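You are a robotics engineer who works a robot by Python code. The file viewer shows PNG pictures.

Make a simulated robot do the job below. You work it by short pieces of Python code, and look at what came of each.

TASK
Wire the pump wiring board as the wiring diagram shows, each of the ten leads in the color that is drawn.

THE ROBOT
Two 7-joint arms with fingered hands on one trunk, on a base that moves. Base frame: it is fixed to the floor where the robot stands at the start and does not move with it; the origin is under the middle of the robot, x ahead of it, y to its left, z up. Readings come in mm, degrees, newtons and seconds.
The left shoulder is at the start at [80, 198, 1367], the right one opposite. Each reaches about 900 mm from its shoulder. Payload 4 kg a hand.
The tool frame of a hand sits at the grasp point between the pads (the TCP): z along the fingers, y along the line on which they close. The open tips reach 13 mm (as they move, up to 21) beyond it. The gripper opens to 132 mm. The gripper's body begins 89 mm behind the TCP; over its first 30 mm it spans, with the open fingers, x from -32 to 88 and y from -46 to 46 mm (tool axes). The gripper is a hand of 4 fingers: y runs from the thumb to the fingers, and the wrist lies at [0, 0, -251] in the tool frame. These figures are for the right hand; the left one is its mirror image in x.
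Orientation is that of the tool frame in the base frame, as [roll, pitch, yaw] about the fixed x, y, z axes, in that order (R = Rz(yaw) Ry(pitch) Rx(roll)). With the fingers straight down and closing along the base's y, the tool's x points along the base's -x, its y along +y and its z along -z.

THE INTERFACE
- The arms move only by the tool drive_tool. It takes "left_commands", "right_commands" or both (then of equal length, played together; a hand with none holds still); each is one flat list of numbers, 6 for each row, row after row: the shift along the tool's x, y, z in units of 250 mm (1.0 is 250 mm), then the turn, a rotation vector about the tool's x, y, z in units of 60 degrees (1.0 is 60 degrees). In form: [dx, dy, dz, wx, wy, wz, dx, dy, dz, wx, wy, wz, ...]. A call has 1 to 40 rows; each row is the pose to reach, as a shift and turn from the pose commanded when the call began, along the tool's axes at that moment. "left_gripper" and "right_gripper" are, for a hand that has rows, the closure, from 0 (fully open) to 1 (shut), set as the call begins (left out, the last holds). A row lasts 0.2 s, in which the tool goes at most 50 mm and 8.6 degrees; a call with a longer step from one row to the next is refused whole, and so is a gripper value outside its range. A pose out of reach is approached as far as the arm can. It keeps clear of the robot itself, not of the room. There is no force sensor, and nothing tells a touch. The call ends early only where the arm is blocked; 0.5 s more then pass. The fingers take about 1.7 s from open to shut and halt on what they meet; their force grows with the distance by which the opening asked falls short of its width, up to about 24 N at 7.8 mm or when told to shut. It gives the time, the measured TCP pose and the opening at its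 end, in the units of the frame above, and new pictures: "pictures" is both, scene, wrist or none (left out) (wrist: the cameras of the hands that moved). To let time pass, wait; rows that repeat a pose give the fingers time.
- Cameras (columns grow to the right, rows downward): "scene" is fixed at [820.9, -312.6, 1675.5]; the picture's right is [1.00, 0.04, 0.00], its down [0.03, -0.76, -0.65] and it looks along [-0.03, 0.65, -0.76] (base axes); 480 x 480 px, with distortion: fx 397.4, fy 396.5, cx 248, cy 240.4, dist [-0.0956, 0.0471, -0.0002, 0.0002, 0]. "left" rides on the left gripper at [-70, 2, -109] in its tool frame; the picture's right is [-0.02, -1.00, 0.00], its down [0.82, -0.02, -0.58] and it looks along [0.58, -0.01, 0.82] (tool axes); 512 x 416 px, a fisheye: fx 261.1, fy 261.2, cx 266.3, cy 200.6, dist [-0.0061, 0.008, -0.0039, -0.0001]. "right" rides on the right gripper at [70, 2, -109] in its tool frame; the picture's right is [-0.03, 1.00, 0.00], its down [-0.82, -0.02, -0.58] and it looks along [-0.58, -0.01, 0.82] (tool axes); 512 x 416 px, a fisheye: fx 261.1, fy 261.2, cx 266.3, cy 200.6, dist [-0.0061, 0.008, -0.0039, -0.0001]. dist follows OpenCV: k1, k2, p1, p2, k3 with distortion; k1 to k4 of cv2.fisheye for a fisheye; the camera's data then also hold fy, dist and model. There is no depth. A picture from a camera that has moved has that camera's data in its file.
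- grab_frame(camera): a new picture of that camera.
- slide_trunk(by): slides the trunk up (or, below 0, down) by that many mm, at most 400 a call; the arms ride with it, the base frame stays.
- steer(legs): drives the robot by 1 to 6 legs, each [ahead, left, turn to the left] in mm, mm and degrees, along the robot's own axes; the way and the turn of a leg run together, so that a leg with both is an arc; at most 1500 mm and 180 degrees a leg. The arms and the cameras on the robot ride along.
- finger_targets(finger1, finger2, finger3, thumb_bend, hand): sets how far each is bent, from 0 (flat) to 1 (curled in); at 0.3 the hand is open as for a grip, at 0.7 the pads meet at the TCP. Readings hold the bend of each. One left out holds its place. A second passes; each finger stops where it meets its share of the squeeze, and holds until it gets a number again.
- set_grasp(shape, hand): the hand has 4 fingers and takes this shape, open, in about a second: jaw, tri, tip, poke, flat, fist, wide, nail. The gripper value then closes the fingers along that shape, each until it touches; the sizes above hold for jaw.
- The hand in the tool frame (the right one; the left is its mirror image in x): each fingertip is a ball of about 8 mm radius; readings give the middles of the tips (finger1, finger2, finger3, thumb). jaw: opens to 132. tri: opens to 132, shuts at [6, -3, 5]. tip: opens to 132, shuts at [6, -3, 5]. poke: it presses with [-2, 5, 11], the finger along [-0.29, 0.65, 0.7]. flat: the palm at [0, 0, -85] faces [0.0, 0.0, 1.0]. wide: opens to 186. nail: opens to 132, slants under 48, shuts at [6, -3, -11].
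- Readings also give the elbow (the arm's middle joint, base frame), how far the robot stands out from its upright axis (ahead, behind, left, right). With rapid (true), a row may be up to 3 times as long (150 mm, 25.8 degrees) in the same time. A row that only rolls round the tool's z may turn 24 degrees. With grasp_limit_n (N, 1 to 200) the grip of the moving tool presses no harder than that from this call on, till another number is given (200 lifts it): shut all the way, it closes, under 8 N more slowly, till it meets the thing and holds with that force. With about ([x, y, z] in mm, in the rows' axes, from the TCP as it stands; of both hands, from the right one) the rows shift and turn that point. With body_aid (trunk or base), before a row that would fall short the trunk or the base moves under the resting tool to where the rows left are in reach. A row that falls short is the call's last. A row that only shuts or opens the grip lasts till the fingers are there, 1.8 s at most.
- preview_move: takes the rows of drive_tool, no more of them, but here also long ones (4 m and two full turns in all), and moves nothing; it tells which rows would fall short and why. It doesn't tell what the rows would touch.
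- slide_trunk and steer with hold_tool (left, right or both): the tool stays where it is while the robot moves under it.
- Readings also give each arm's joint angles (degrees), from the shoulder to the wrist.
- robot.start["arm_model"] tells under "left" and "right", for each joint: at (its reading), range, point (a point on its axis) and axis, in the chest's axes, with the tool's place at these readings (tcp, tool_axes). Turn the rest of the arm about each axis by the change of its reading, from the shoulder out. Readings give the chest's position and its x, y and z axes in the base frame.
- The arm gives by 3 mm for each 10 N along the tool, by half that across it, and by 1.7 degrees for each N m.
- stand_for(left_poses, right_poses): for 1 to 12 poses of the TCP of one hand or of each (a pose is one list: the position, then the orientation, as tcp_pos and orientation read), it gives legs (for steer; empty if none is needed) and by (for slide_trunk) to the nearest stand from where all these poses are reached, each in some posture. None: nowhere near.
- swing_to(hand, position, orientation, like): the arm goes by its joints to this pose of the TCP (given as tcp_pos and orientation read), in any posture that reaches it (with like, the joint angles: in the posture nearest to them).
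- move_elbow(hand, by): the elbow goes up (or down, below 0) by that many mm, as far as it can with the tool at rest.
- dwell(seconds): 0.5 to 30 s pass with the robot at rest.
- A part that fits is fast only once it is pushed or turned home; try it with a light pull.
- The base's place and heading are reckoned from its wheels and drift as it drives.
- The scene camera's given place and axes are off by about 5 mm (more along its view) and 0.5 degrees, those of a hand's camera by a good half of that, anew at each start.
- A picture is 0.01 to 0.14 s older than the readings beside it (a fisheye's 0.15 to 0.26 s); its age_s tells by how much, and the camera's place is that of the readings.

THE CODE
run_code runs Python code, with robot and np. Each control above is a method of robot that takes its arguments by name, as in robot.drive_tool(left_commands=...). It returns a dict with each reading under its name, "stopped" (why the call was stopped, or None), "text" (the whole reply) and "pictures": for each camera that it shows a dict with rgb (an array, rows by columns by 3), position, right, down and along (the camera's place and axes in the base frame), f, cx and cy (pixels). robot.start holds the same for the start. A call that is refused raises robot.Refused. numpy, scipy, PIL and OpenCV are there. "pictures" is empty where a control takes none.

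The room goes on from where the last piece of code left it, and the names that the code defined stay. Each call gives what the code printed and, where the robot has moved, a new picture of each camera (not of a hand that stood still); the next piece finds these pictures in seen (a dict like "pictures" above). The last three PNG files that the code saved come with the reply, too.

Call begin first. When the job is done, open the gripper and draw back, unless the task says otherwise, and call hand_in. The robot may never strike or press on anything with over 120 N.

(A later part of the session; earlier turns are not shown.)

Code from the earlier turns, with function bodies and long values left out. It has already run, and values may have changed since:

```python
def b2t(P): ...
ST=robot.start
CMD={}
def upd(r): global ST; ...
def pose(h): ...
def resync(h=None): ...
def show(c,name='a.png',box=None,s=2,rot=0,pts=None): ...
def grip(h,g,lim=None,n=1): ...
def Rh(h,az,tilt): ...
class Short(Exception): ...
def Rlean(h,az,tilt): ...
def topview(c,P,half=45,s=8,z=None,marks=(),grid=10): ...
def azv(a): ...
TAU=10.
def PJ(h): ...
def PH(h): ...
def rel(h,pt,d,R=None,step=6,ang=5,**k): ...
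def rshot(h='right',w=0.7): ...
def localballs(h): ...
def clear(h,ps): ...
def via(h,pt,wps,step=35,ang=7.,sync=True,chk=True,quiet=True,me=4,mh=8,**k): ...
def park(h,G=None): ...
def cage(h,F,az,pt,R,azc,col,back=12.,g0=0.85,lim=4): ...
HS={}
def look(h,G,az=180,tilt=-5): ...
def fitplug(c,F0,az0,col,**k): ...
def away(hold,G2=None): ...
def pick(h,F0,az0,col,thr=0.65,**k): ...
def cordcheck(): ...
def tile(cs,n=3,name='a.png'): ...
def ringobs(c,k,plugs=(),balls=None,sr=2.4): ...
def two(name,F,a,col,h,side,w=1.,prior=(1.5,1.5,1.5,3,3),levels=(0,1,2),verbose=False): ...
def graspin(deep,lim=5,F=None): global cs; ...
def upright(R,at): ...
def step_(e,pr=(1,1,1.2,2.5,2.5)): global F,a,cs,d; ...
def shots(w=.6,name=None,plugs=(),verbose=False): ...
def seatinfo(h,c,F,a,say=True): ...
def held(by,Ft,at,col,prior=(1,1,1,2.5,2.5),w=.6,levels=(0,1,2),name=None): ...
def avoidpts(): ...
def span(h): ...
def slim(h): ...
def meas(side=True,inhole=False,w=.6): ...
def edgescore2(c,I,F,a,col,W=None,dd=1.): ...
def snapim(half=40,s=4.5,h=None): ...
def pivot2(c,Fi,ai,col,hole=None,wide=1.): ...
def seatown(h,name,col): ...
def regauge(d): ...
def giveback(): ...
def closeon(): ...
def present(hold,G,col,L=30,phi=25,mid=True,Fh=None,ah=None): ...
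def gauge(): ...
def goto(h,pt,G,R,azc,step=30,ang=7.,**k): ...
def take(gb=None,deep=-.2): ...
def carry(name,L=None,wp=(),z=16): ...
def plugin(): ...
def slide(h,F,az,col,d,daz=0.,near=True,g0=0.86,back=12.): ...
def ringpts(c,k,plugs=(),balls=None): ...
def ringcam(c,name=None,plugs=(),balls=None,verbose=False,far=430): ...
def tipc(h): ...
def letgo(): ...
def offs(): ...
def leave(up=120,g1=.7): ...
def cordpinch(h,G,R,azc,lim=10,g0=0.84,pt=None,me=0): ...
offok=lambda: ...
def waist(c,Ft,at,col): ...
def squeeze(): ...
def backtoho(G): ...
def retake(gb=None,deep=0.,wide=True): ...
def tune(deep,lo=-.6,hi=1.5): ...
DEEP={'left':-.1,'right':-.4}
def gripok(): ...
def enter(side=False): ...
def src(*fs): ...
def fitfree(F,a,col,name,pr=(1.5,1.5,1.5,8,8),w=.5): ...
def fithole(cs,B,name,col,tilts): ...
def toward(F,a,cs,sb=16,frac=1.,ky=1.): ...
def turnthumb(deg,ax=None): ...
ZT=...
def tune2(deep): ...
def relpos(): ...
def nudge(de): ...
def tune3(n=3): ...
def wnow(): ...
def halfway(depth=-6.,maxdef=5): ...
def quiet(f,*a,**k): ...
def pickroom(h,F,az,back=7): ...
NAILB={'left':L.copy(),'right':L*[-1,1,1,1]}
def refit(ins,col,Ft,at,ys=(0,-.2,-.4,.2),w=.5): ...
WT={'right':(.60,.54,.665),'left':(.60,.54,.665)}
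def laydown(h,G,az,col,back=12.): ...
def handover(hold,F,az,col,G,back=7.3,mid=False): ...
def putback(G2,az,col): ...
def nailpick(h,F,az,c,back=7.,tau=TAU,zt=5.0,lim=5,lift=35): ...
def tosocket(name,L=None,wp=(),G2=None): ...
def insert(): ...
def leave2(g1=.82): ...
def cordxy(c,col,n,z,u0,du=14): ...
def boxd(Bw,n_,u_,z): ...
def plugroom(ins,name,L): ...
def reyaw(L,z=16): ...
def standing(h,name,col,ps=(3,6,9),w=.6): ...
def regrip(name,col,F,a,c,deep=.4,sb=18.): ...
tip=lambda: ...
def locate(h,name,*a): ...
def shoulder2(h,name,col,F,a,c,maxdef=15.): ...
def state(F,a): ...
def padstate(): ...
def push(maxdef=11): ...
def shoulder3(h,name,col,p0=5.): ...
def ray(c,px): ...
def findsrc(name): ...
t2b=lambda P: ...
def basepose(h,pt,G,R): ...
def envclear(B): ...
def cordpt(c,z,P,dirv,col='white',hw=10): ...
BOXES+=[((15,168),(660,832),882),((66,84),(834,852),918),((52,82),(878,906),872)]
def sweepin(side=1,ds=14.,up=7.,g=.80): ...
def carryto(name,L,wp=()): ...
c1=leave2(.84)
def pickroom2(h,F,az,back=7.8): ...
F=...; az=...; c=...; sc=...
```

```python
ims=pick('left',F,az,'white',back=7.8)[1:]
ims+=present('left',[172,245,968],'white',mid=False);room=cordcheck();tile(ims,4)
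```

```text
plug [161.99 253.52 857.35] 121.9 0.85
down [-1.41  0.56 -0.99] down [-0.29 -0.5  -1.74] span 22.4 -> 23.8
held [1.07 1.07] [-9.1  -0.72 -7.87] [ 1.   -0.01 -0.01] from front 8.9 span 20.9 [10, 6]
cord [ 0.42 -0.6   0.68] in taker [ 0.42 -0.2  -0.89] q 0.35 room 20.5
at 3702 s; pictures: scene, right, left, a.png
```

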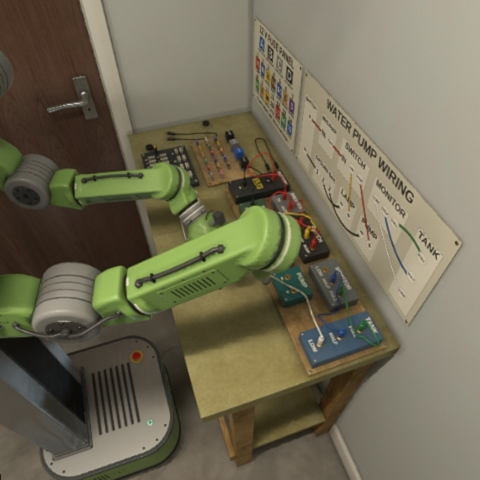

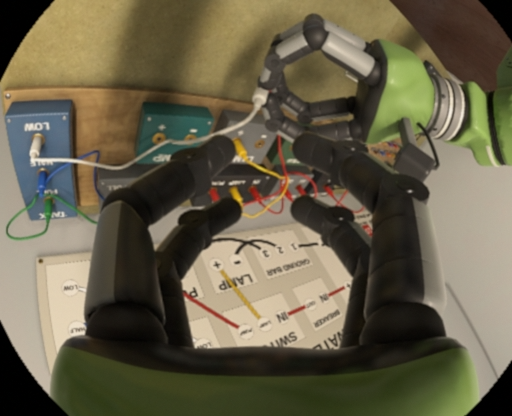

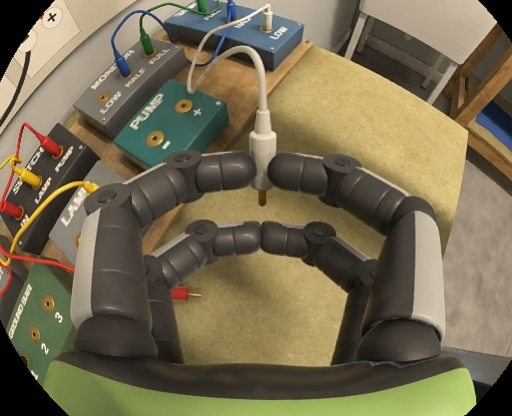

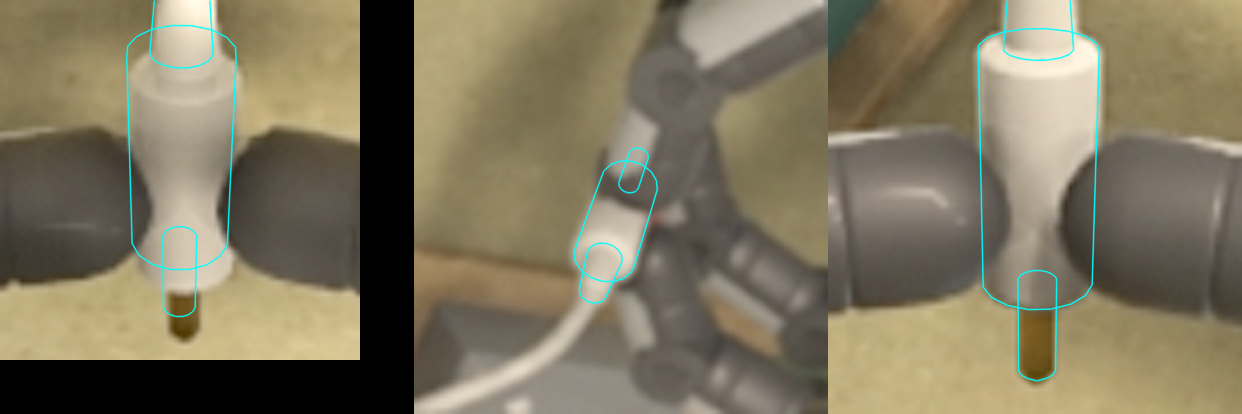

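```python
ims=take(deep=-.6);tile(ims,4)
WT['right']=(.60,.54,.68);ims+=tune3(3);tile(ims,4)
if not .53<=HS['waist'][0]<=.70: raise Short()
ims+=letgo();w=wnow();tile(ims,4)
print([(L_,plugroom('right','MLOW',L_)) for L_ in(-20,-10,0,10,20,30,45)])
```

```text
near [1.  0.9] [-8.5 -0.7 -6.4] [9, 4]
  off 0.5 side 0.3 along 0.7 [1.04 0.81] [6, 3]
  span 22.1 holder shift 0.0 waist (np.float64(0.64), np.float64(0.5))
span 22.1 offset -0.5 from front 19.0 axis [ 0.38 -0.05  0.93]
[0.68 0.85] [11, 3] 22.1
waist 0.62 span 22.1
[(-20, ((0.0, 'MHALF'), 47.1)), (-10, ((4.6, 'MHALF'), 48.9)), (0, ((-0.2, 'MHALF'), 49.7)), (10, ((-4.3, 'MHALF'), 49.2)), (20, ((-10.0, 'MHALF'), 48.7)), (30, ((-6.3, 'MHALF'), 45.6)), (45, ((2.6, 'MHALF'), 39.6))]
at 3718 s; pictures: scene, right, left, a.png
```

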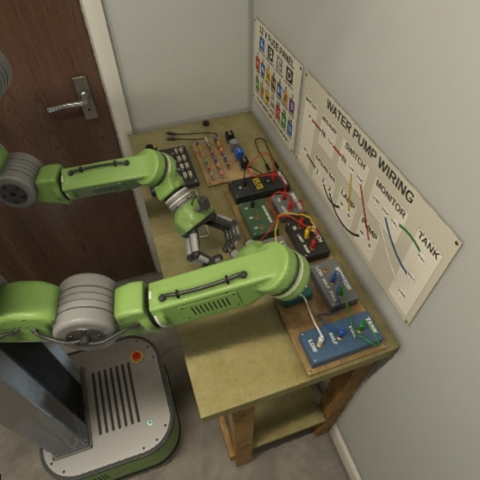

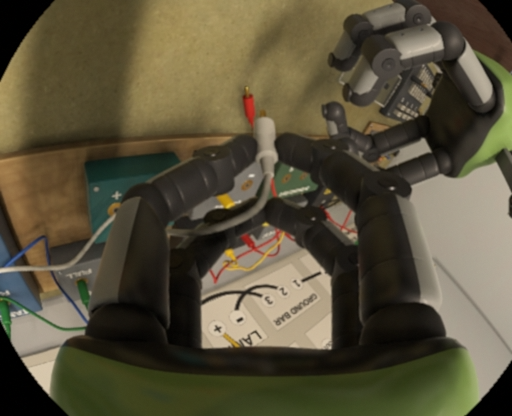

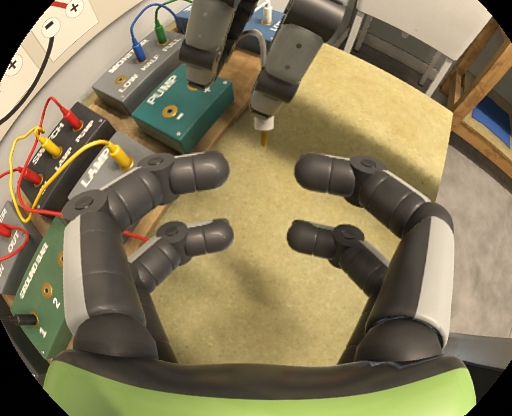

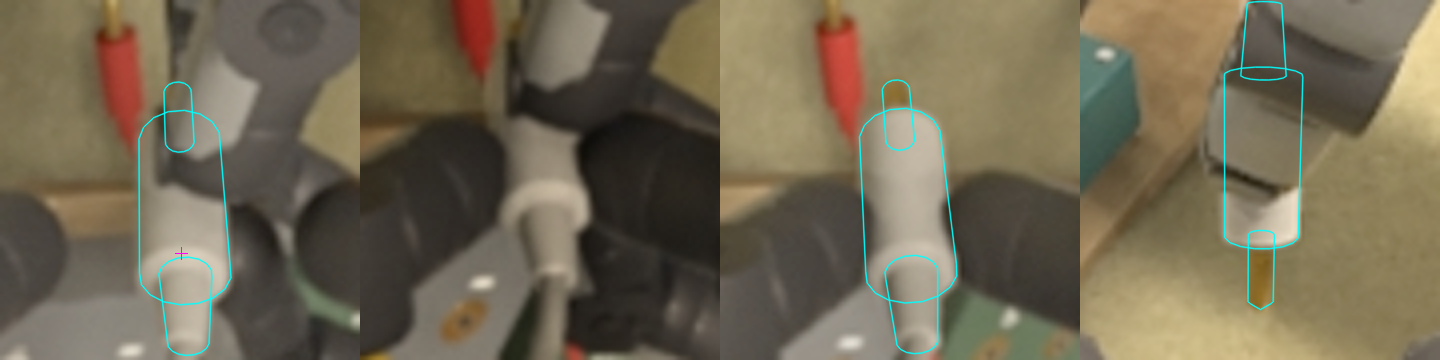

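```python
carryto('MLOW',-12,[[250,235,1000],[340,225,990]])
print([(L_,plugroom('right','MLOW',L_)) for L_ in(-25,-20,-12,-5)])
```

```text
tip [ 2.1 -1.3 15.8]  tilt [-0.1 -0.2] err [ 2.  -1.6  0.3] fit 0.59 n [8] span 23.3 offset -0.5 from front 19.0 axis [ 0.38 -0.05  0.92]
waist (np.float64(0.6), np.float64(0.1))
[(-25, ((-2.8, 'MHALF'), 47.1)), (-20, ((-0.4, 'MHALF'), 47.5)), (-12, ((4.1, 'MHALF'), 48.7)), (-5, ((2.0, 'MHALF'), 50.0))]
at 3731 s; pictures: scene, right, left, a.png
```

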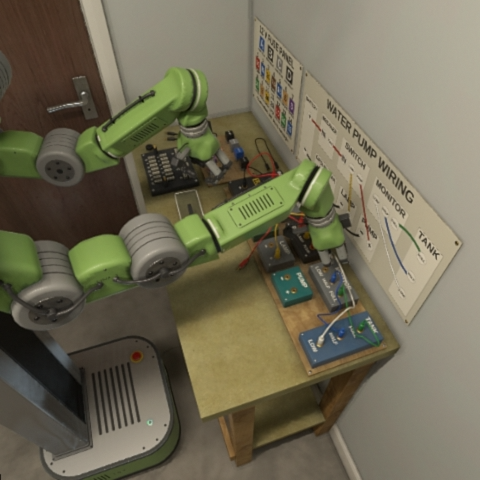

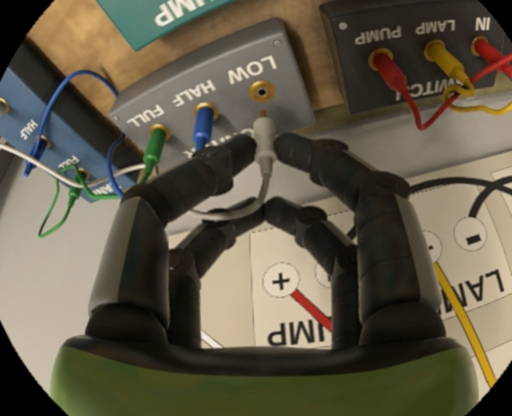

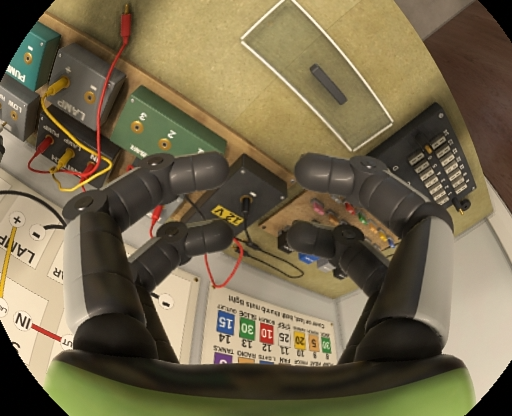

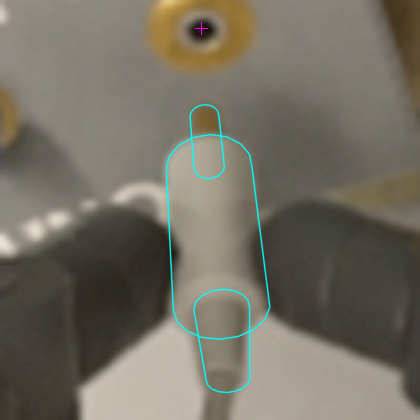

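```python
insert()
```

```text
tip [ 2.3 -0.9 16. ] tilt [-0.1 0.5] err [ 1.9 -1.5 0.5] 0.60 20.4 -0.6 19.0

waist 0.58
 tip [-2.1 -0.2 4.4] tilt [-0.7 0.1] err [ 0.7 -0.8 0.4] 0.69 20.4 -0.6 19.0
 tip [0.1 0.2 2.1] tilt [-0.6 0.1] err [ 0.4 -0.8 -0.6] 0.68 20.4 -0.6 19.0
 tip [-0.4 0.5 0.2] tilt [-0.3 0.2] err [ 0.3 -0.3 1.1] 0.69 20.4 -0.6 19.0
 tip [ 0.9 0.6 -0.7] tilt [-0.2 0.2] err [0.6 1.7 0.3] 0.71 20.4 -0.6 19.1
 tip [-0.1 0.1 -1.7] tilt [-0.2 -0.1] err [ 1. -0.3 -1. ] 0.69 20.5 -0.6 19.1
 tip [ 0.4 -0.4 -2.8] tilt [-0.8 0.5] err [ 2. -1.3 -0.9] 0.70 20.9 -0.5 19.1

 tip [-0. -0. -3.7] tilt [-1.1 1. ] err [ 1.2 -0.8 1.2] 0.70 20.9 -0.5 18.5
 tip [-0. 0. -5.7] tilt [-0. 0.] err [ 0.5 -1.9 2. ] 0.66 20.9 -0.7 18.4
 tip [-0.1 -0. -6.5] tilt [-1.8 -0.3] err [ 2.3 -0.9 2.9] 0.69 20.9 -0.6 17.9
 tip [-0.2 -0.1 -7.1] tilt [-0.9 -0.2] err [ 0.6 -0.9 4.3] 0.68 20.2 -0.8 17.6
 tip [-0.2 -0. -8. ] tilt [-0.5 -0.2] err [0.8 0.3 6.8] 0.68 20.2 -1.0 17.4
 tip [ -0.1 -0.2 -11. ] tilt [-0.3 -1.2] err [-0. -1.3 5.7] 0.64 20.2 -1.1 17.2
 tip [ -0. 0. -12.1] tilt [0.1 0. ] err [ 0.9 -0.6 5.9] 0.58 20.2 -1.2 17.4
MLOW proud 1.1 tilt [-0.7 0.6] [0.72] 7
at 3753 s; pictures: scene, right, a.png
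```

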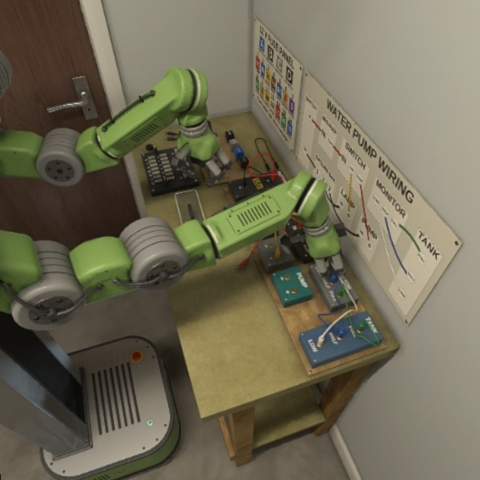

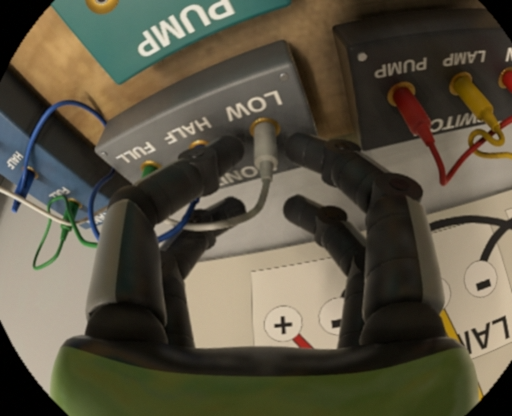

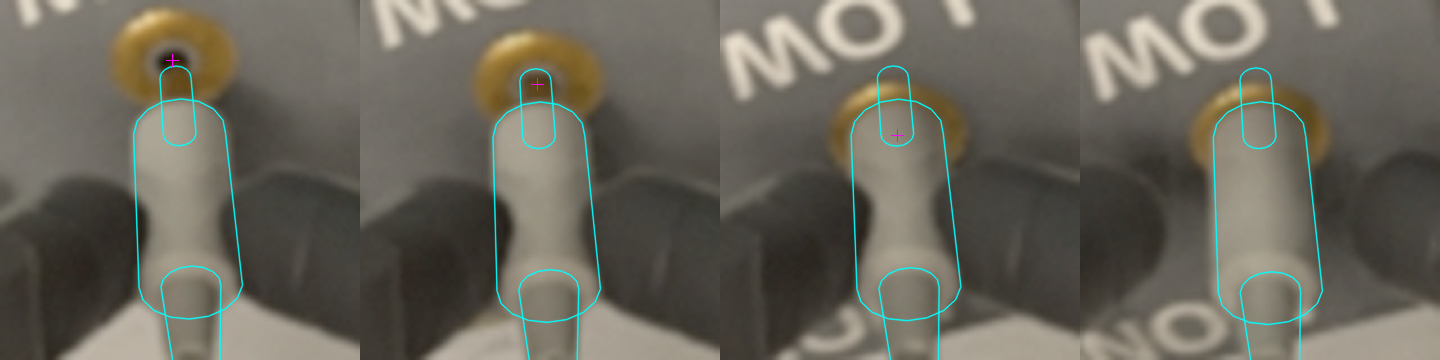

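```python
ins='right';z=CMD[ins][1][:,2];rel(ins,PJ(ins),-z*30,step=6);grip(ins,.65,lim=200);rel(ins,PJ(ins),-z*40,step=7);c1=rshot(ins,.5)
rel(ins,PJ(ins),-z*40,step=8);c2=rshot(ins,.5)
tile([c1['rgb'],c2['rgb']])
```

```text
at 3759 s; pictures: scene, right, a.png
```

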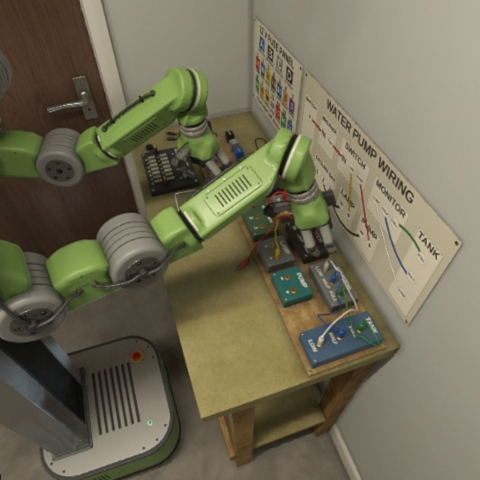

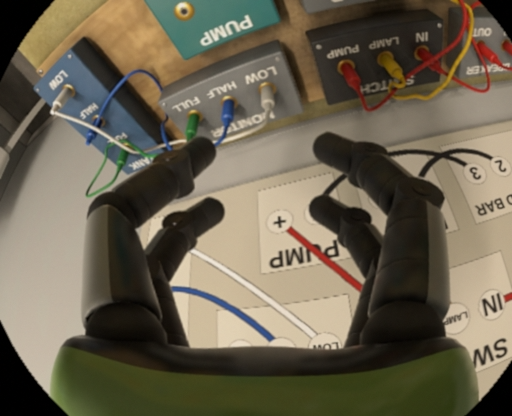

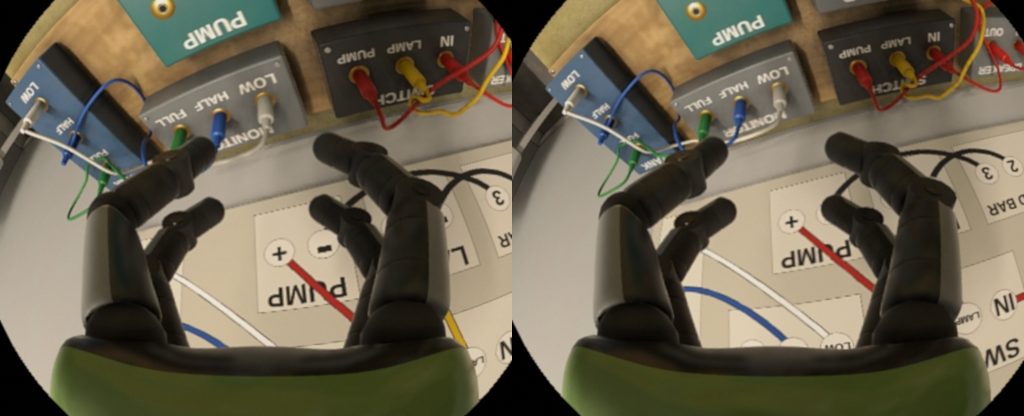

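```python
upd(robot.set_grasp(shape='jaw',hand='left'));park('left')
Fr=np.array([192.9,325.4,ZT+5.3]);azr=209.4;print(pickroom2('right',Fr,azr))
via('right',PJ('right'),[(np.array([220,280,1010.]),None)],step=25,me=0)
ims=pick('right',Fr,azr,'red',back=7.8)[1:]
ims+=present('right',[175,385,970],'red',mid=False);room=cordcheck();tile(ims,4)
```

```text
[8.3, 7.8]
plug [192.79 323.94 857.35] 210.6 0.85
down [-1.4  -0.42 -0.32] down [ 0.08  0.77 -0.93] span 21.1 -> 22.3
held [0.9  1.09] [ 9.88 -1.37 -6.29] [-0.99 -0.01  0.12] from front 8.4 span 20.2 [8, 7]
cord [ 0.88 -0.2  -0.43] in taker [ 0.71 -0.43  0.55] q 0.91 room 18.2
at 3792 s; pictures: scene, right, left, a.png
```

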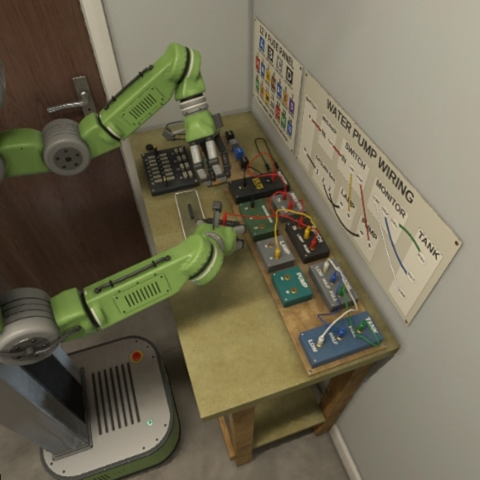

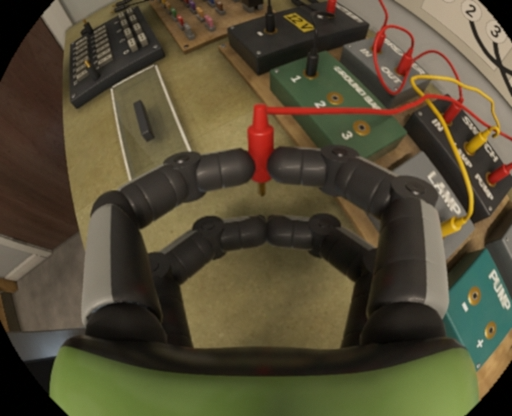

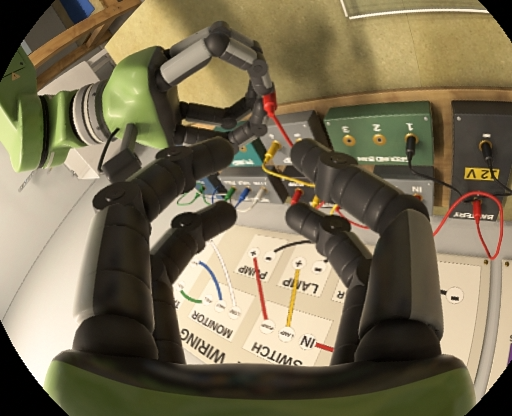

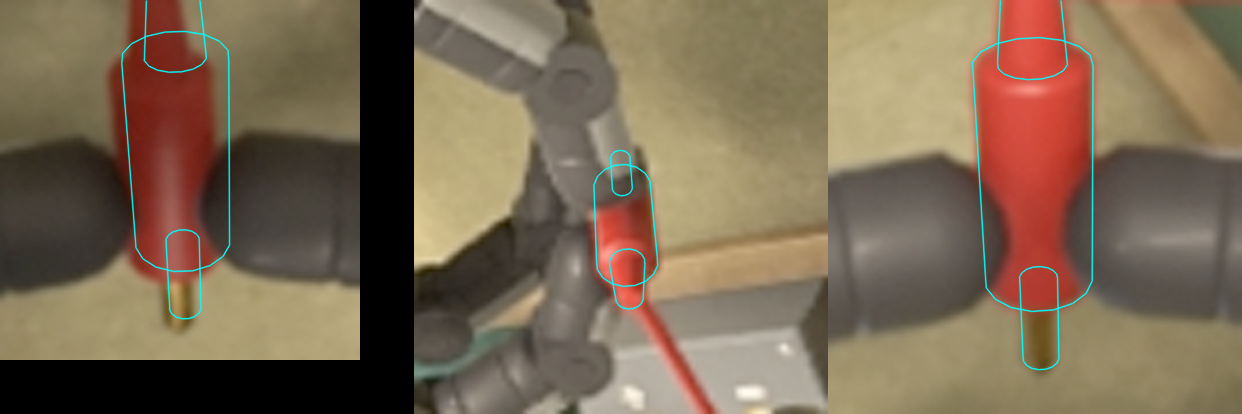

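```python
DEEP['left']=.5;WT['left']=(.65,.60,.71)
ims=take(deep=DEEP['left']);tile(ims,4);ims+=tune3(2);tile(ims,4)
if not .57<=HS['waist'][0]<=.73: raise Short()
ims+=letgo();w=wnow();tile(ims,4)
print([(L_,plugroom('left','P+',L_)) for L_ in(-60,-45,-30,-15,0)])
```

```text
near [0.86 0.95] [ 9.7 -1.4 -5.9] [5, 7]
  off 0.0 side -1.8 along -0.7 [0.69 0.88] [4, 4]
  off -1.7 side 0.0 along 0.9 [0.65 0.93] [4, 4]
  off 0.2 side -0.2 along 0.4 [0.73 0.92] [5, 5]
  span 20.7 holder shift 0.0 waist (np.float64(0.75), np.float64(1.8))
  span 20.9 holder shift 0.5 waist (np.float64(0.4), np.float64(-3.0))
  nudge -1.1 left 1.1 -> 1.8 holder span 19.0
  span 21.2 holder shift -0.2 waist (np.float64(0.68), np.float64(1.0))
  nudge 2.1 left -0.3 -> -1.8 holder span 18.5
span 20.0 offset 1.0 from front 18.5 axis [-0.39 -0.07  0.92]
[0.87 0.81] [6, 7] 20.0
waist 0.66 span 20.0
[(-60, ((45.8, 'MHALF'), 130.4)), (-45, ((47.5, 'L+'), 136.4)), (-30, ((44.3, 'L+'), 141.9)), (-15, ((47.3, 'L+'), 144.5)), (0, ((50.7, 'MHALF'), 145.3))]
at 3834 s; pictures: scene, right, left, a.png
```

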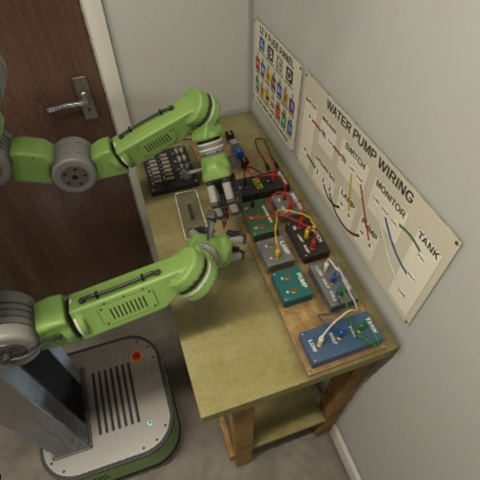

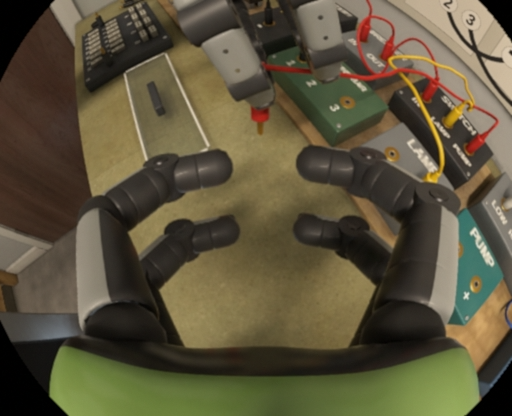

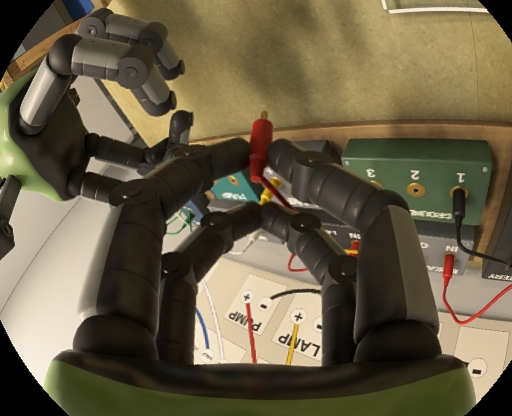

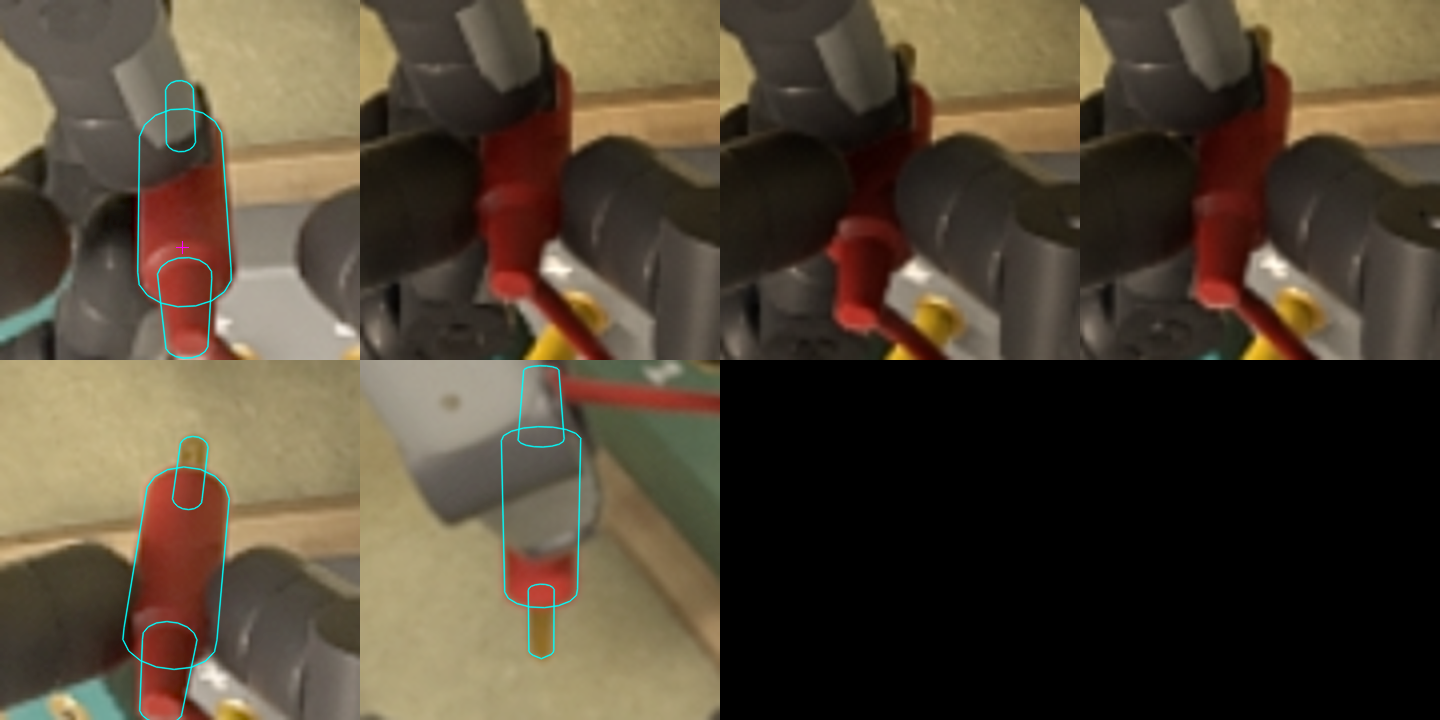

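```python
grip('left',1.0,lim=9)
away('right',np.array([180,-10,1060.]))
im=carry('P+',L=-35,wp=[[195,320,1000],[250,215,985]]);print('waist',waist(HS['c'],HS['Fi'],HS['ai'],'red'));tile([im])
```

```text
tip [-0.5 -1.4 15.1]  tilt [-1.6 -1.9] err [-0.6 -0.8 -0.1] fit 0.84 n [9] span 22.8 offset 1.1 from front 18.7 axis [-0.4  -0.02  0.92]
waist (np.float64(0.69), np.float64(1.1))
at 3847 s; pictures: scene, right, left, a.png
```

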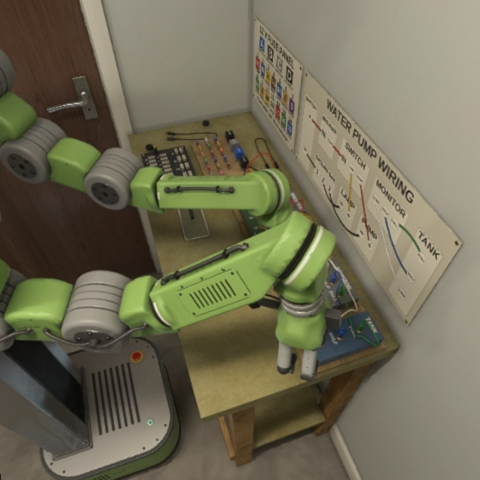

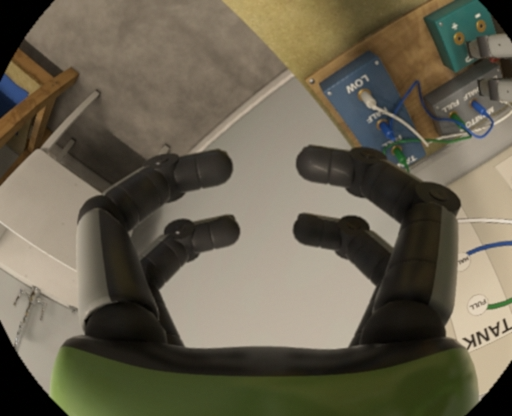

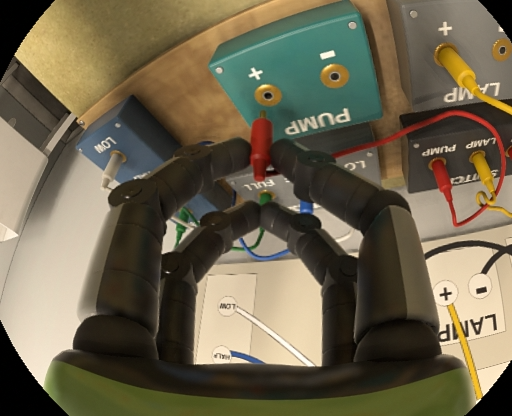

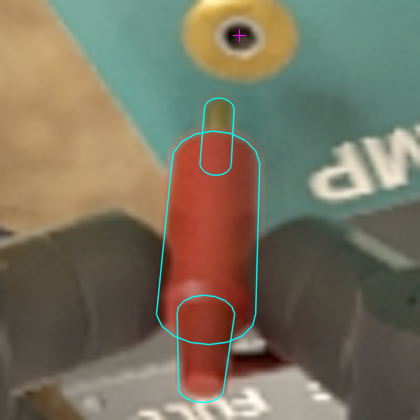

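```python
insert()
```

```text
tip [-0.5 -1.7 15.1] tilt [-1.5 -2.3] err [-0.6 -0.8 -0.2] 0.79 21.7 1.1 18.7

waist 0.63
 tip [-0.1 -0. 5.2] tilt [-0.4 -0.3] err [-0.6 -1.1 0.7] 0.80 21.7 1.1 18.7
 tip [ 0.3 -0.4 1.2] tilt [-0.2 -0.5] err [-0.8 -0.4 -0.7] 0.75 21.7 1.1 18.8
 tip [ 0.1 -0.1 -0.7] tilt [-0.2 -0. ] err [-0.8 -0.2 -0.3] 0.74 21.7 1.1 18.8
 tip [ 0.4 -0.3 -1.8] tilt [0. 0.] err [ 0.2 -1.2 0.5] 0.74 21.0 1.0 18.8
 tip [ 0. -0.4 -2.6] tilt [ 0.8 -0. ] err [-0.5 -0.4 0.4] 0.74 21.0 1.0 18.7

 tip [ 0. -0.1 -3.6] tilt [0.8 0.5] err [-0.9 -0. 2. ] 0.75 21.0 1.0 18.5
 tip [ 0.1 -0. -5.8] tilt [0.7 0.4] err [-0.9 -1.3 1.6] 0.75 21.0 0.9 18.3
 tip [ 0.1 0. -6.4] tilt [-0.5 0.8] err [ 0.3 -0.3 4.4] 0.74 21.0 1.0 18.0
 tip [-0.1 0. -7.1] tilt [-1.1 1.3] err [-0.1 -0.9 5.6] 0.76 21.0 1.1 17.8
 tip [ -0.1 0.1 -10.5] tilt [-0.6 0.7] err [-0.7 -1.9 3.7] 0.68 21.0 1.0 17.9
 tip [ -0.1 0.1 -11.6] tilt [-0.3 0.7] err [-0.3 -1.5 5.7] 0.70 21.0 0.9 18.0
P+ proud 0.0 tilt [-0.1 -0.8] [0.89] 7
at 3865 s; pictures: scene, left, a.png
```

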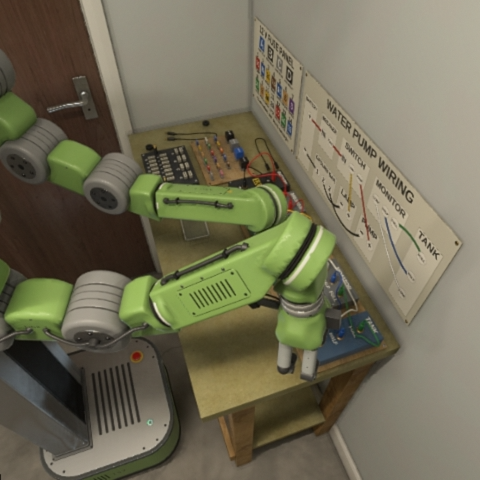

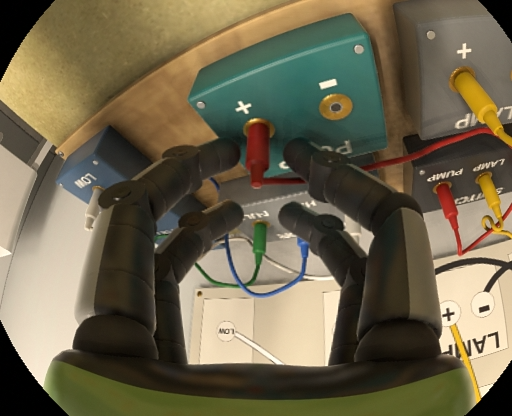

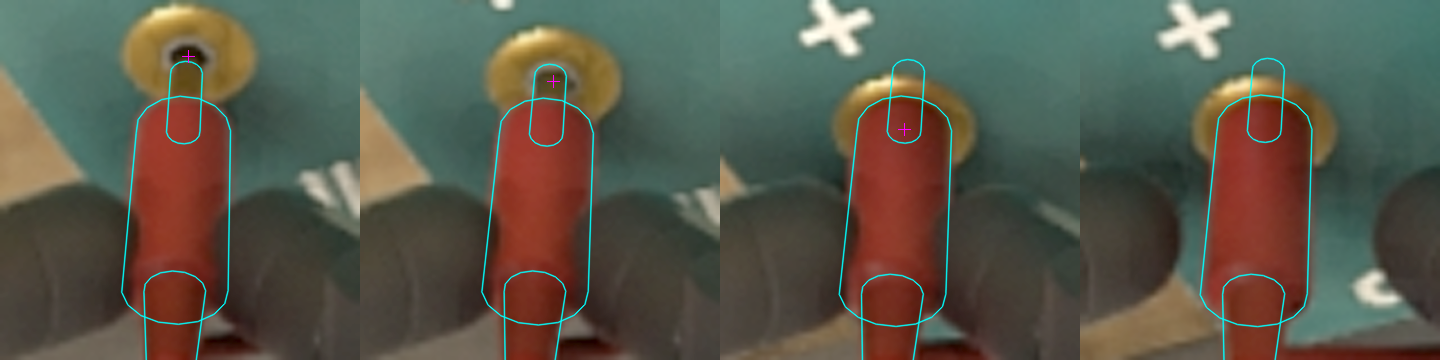

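```python
c1=leave2(.84);rel('left',PJ('left'),-CMD['left'][1][:,2]*45,step=10);c2=rshot('left',.5)
h='left';grip(h,.875,lim=200)
goto(h,PJ(h),np.array([170,600,1040.]),Rh(h,230,-10),230)
goto(h,PJ(h),np.array([150,900,985.]),Rh(h,340,-12),340)
c=rshot(h,.6)
Fa,aza,s1=fitplug(c,np.array([130,927,ZT+5.3]),165,'black');Fb,azb,s2=fitplug(c,np.array([137,961,ZT+5.3]),162,'black');print(Fa,aza,s1,Fb,azb,s2,b2t(ST['left_elbow']))
tile([c2['rgb'],c['rgb'],topview(c,[150,930],80,3,marks=[Fa,Fb])])
```

```text
[132.31 926.04 857.35] 158.00069466886396 0.8142576232049632 [140.09 959.37 857.35] 150.0341701372457 0.7928385967381296 [ -58.32  693.87 1236.3 ]
at 3881 s; pictures: scene, left, a.png
```

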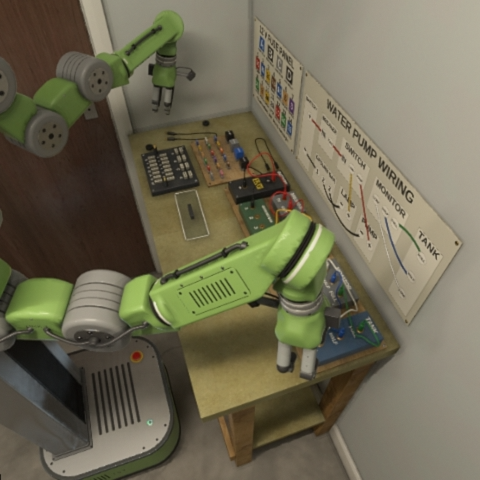

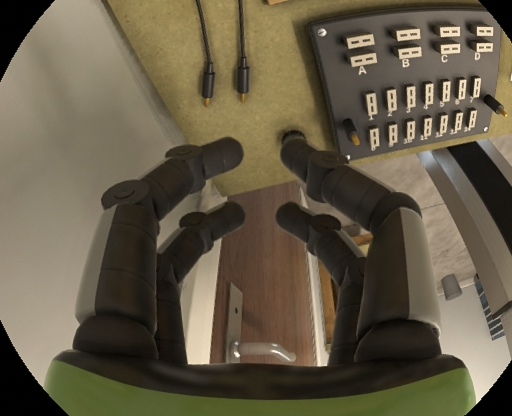

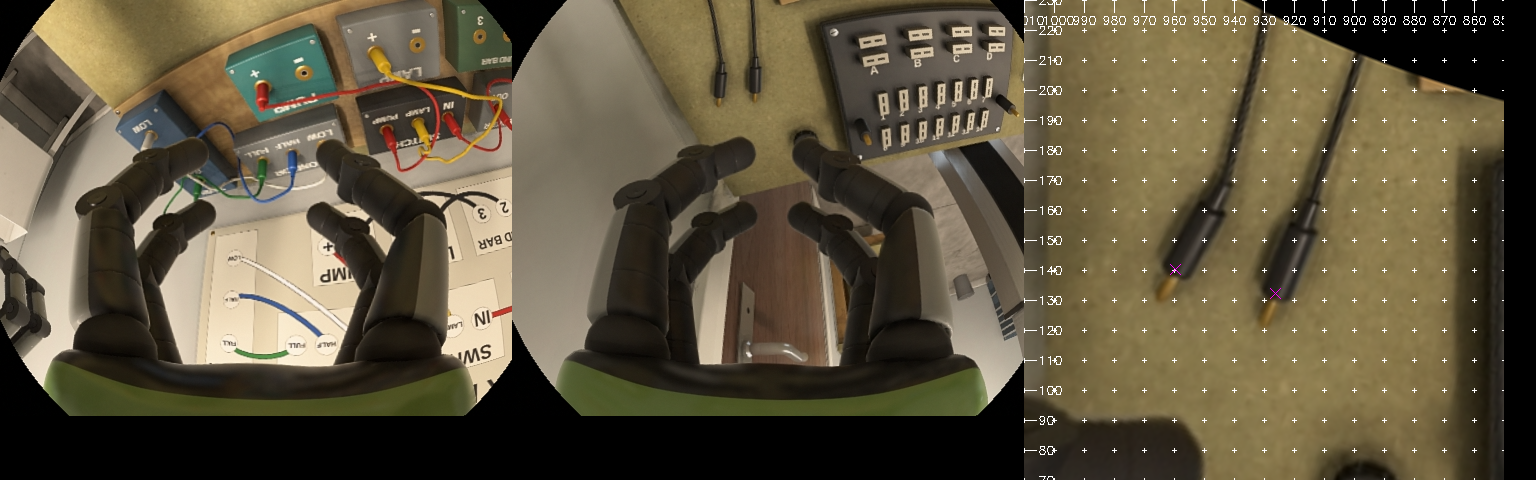

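```python
def capd(Bw,F,az):
    ts=np.arange(-33,12.1,1.5);Q=F+ts[:,None]*azv(az);r=np.where(ts>0,2,np.where(ts>-25,5.35,3));return round(float((np.linalg.norm(Bw[:,None,:3]-Q[None],axis=2)-Bw[:,None,3]-r[None]).min()),1)
def nailballs(h,F,az,back=7.8,tau=TAU):
    L=NAILB[h];R=Rlean(h,az,tau);G=F-azv(az)*back;G[2]=ZT+5;return np.c_[L[:,:3]@R.T+G-R@PH(h),L[:,3]]
for n_,u_,a_ in((132,926,158),(128,912,168),(120,915,168),(112,920,168),(112,925,162),(105,930,162),(165,912,168)):
    Bw=nailballs(h,np.array([n_,u_,ZT+5.3]),a_);print(n_,u_,a_,'plug',capd(Bw,Fb,azb),[boxd(Bw,*BOXES[i]) for i in(3,4,7,10,11,12)],round(1018-(Bw[:,1]+Bw[:,3]).max()))
```

```text
132 926 158 plug -6.8 [10.9, 61.7, 58.4, 25.7, 16.8, 2.0] 19
128 912 168 plug -3.1 [-0.4, 58.6, 58.4, 13.4, 2.4, 3.4] 33
120 915 168 plug -2.4 [1.9, 66.8, 60.0, 15.8, -0.8, -4.4] 30
112 920 168 plug -0.0 [5.4, 75.4, 63.4, 19.9, 3.5, -8.8] 25
112 925 162 plug -2.4 [9.7, 75.0, 62.4, 24.4, 12.1, -8.8] 20
105 930 162 plug -0.6 [14.0, 76.9, 66.5, 28.9, 12.7, -8.8] 15
165 912 168 plug 1.2 [-0.4, 21.8, 33.0, 13.4, 38.1, 40.3] 33
at 3881 s; pictures: none, as the robot has not moved
```

```python
res=[]
for n_ in range(160,215,8):
  for u_ in range(908,930,4):
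    for a_ in(155,165,175):
        Bw=nailballs(h,np.array([n_,u_,ZT+5.3]),a_);v=[capd(Bw,Fb,azb)]+[boxd(Bw,*BOXES[i]) for i in(3,4,7,9,10,11,12)];res.append((min(v),n_,u_,a_,v))
for r_ in sorted(res,reverse=True)[:8]: print(r_)
```

```text
(6.5, 192, 928, 155, [6.5, 13.4, 7.4, 19.7, 35.7, 29.9, 60.6, 59.8])
(4.4, 192, 924, 155, [4.4, 9.9, 5.9, 19.0, 35.7, 26.5, 59.0, 59.8])
(2.2, 192, 920, 155, [2.2, 6.7, 4.7, 18.3, 35.7, 23.2, 57.5, 59.8])
(1.6, 184, 928, 155, [1.6, 13.1, 14.8, 27.4, 42.9, 28.2, 53.5, 52.0])
(1.1, 192, 912, 155, [1.1, 1.5, 1.8, 17.8, 35.7, 17.1, 55.2, 59.8])
(1.0, 192, 916, 155, [1.0, 3.7, 3.1, 18.2, 35.7, 20.0, 56.3, 59.8])
(0.9, 200, 928, 155, [9.5, 15.7, 0.9, 12.2, 28.6, 33.0, 67.9, 67.7])
(0.9, 192, 928, 165, [1.8, 15.7, 0.9, 10.2, 43.3, 33.4, 65.9, 65.5])
at 3881 s; pictures: none, as the robot has not moved
```

```python
R=Rlean(h,160,15);e_=azv(70)
Bj=localballs(h);G=Fa-azv(aza)*12;G[2]=ZT+10.6;print(clear(h,[(G-R@PJ(h),R),(G-e_*9-R@PJ(h),R)]))
c1=cage(h,Fa,aza,PJ(h),R,340,'black',g0=.875,back=12.)
rel(h,PJ(h),-e_*9+[0,0,.3],Rlean(h,164,15),step=4);grip(h,.85,lim=200);rel(h,PJ(h),e_*4,step=3)
grip(h,.79);grip(h,.74);rel(h,PJ(h),e_*6,step=2);grip(h,.71);c2=rshot(h,.5)
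grip(h,.8);rel(h,PJ(h),[0,-6,60],step=10);c=rshot(h,.6)
Fa,aza,s1=fitplug(c,Fa-e_*9,164,'black');Fb,azb,s2=fitplug(c,Fb+e_*10,145,'black');print(Fa,aza,s1,Fb,azb,s2)
Bw=nailballs(h,Fa,aza);print(capd(Bw,Fb,azb),[boxd(Bw,*BOXES[i]) for i in(3,4,7,9,10,11,12)])
tile([c2['rgb'],c['rgb'],topview(c,[150,930],70,3,marks=[Fa,Fb])])
```

```text
((np.float64(2.6000000000000227), 'box0'), np.float64(786.2031159758477))
cage [ 0.47 -0.56  2.9 ] [[-18.3, 5.4, 5.3], [18.4, 5.9, 4.8], [18.0, -5.8, 5.5], [-18.8, -5.9, 4.2]]
[130.69 917.52 857.35] 166.30274608843192 0.809552016410476 [145.09 972.16 857.35] 157.07311919459687 0.835189769807035
2.9 [3.6, 57.4, 59.6, 99.0, 17.8, 7.2, 5.1]
at 3899 s; pictures: scene, left, a.png
```

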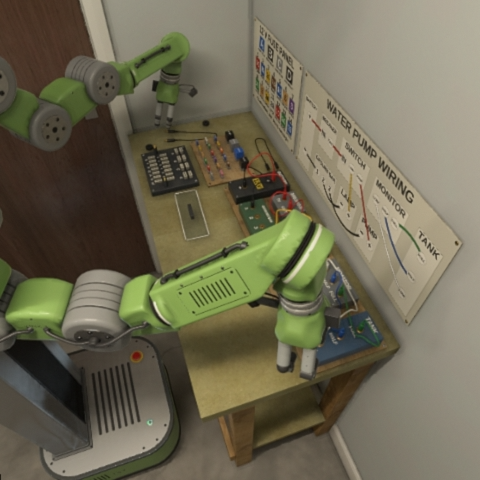

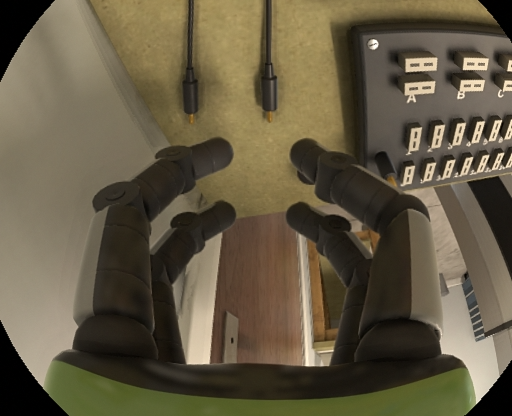

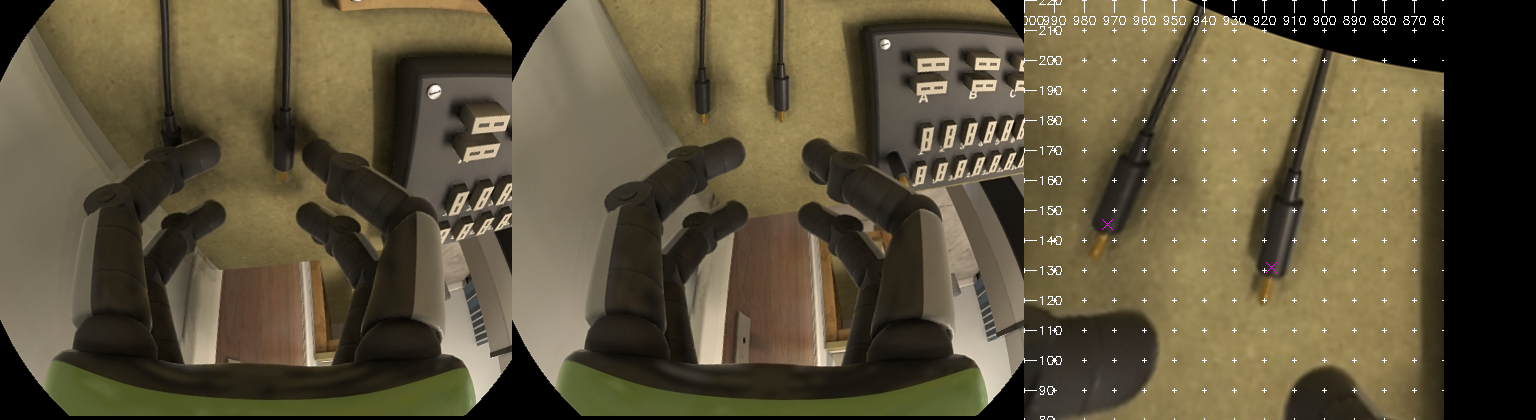

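```python
rel(h,PJ(h),[5,0,25],step=10)
ims=pick('left',Fa,aza,'black',back=9.5);c=rshot(h,.5);print(span(h))
tile(ims+[show(c,None,(200,90,330,220),3)])
```

```text
plug [129.76 917.67 857.35] 166.7 0.81
down [ 1.01  0.87 -0.43] span 21.9 -> 21.1
21.1
at 3912 s; pictures: scene, left, a.png
```

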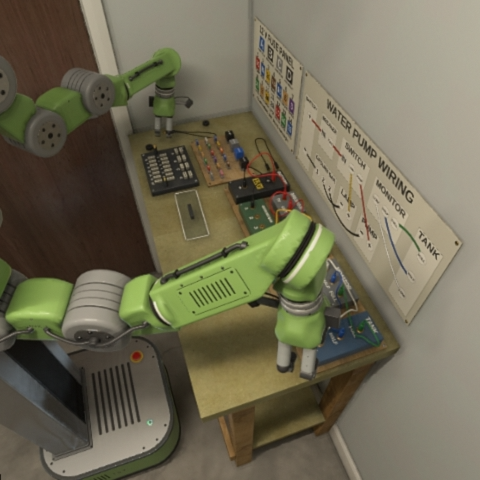

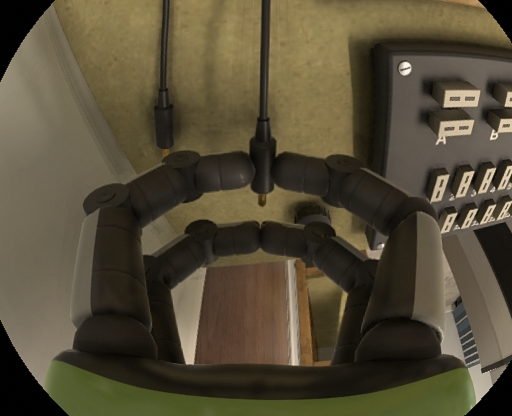

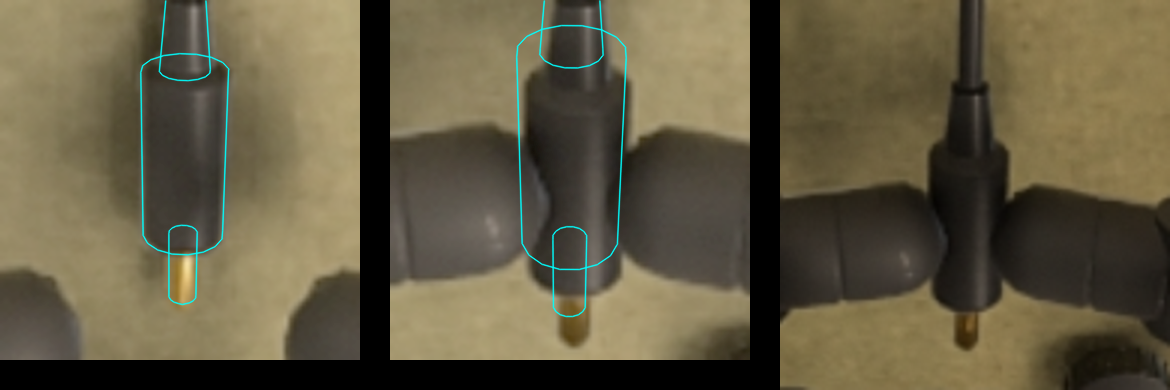

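```python
upd(robot.slide_trunk(by=70));resync();print(pose(h)[0],span(h))
W=[(np.array([175,908,1040.]),Rlean(h,100,15)),(np.array([185,903,1130.]),Rlean(h,45,25)),(np.array([190,900,1215.]),Rlean(h,30,35)),(np.array([190,895,1285.]),Rlean(h,25,42))]
via(h,PH(h),W,step=14,me=0)
c=rshot(h,.6);s1=robot.grab_frame(camera='scene')['pictures']['scene'];print(span(h),b2t(ST['left_elbow']));tile([c['rgb'],show(s1,None,(100,0,300,200),2)])
```

```text
[122.45 920.78 954.8 ] 21.1
21.799999999999997 [-109.44  673.32 1261.  ]
at 3922 s; pictures: scene, right, left, a.png
```

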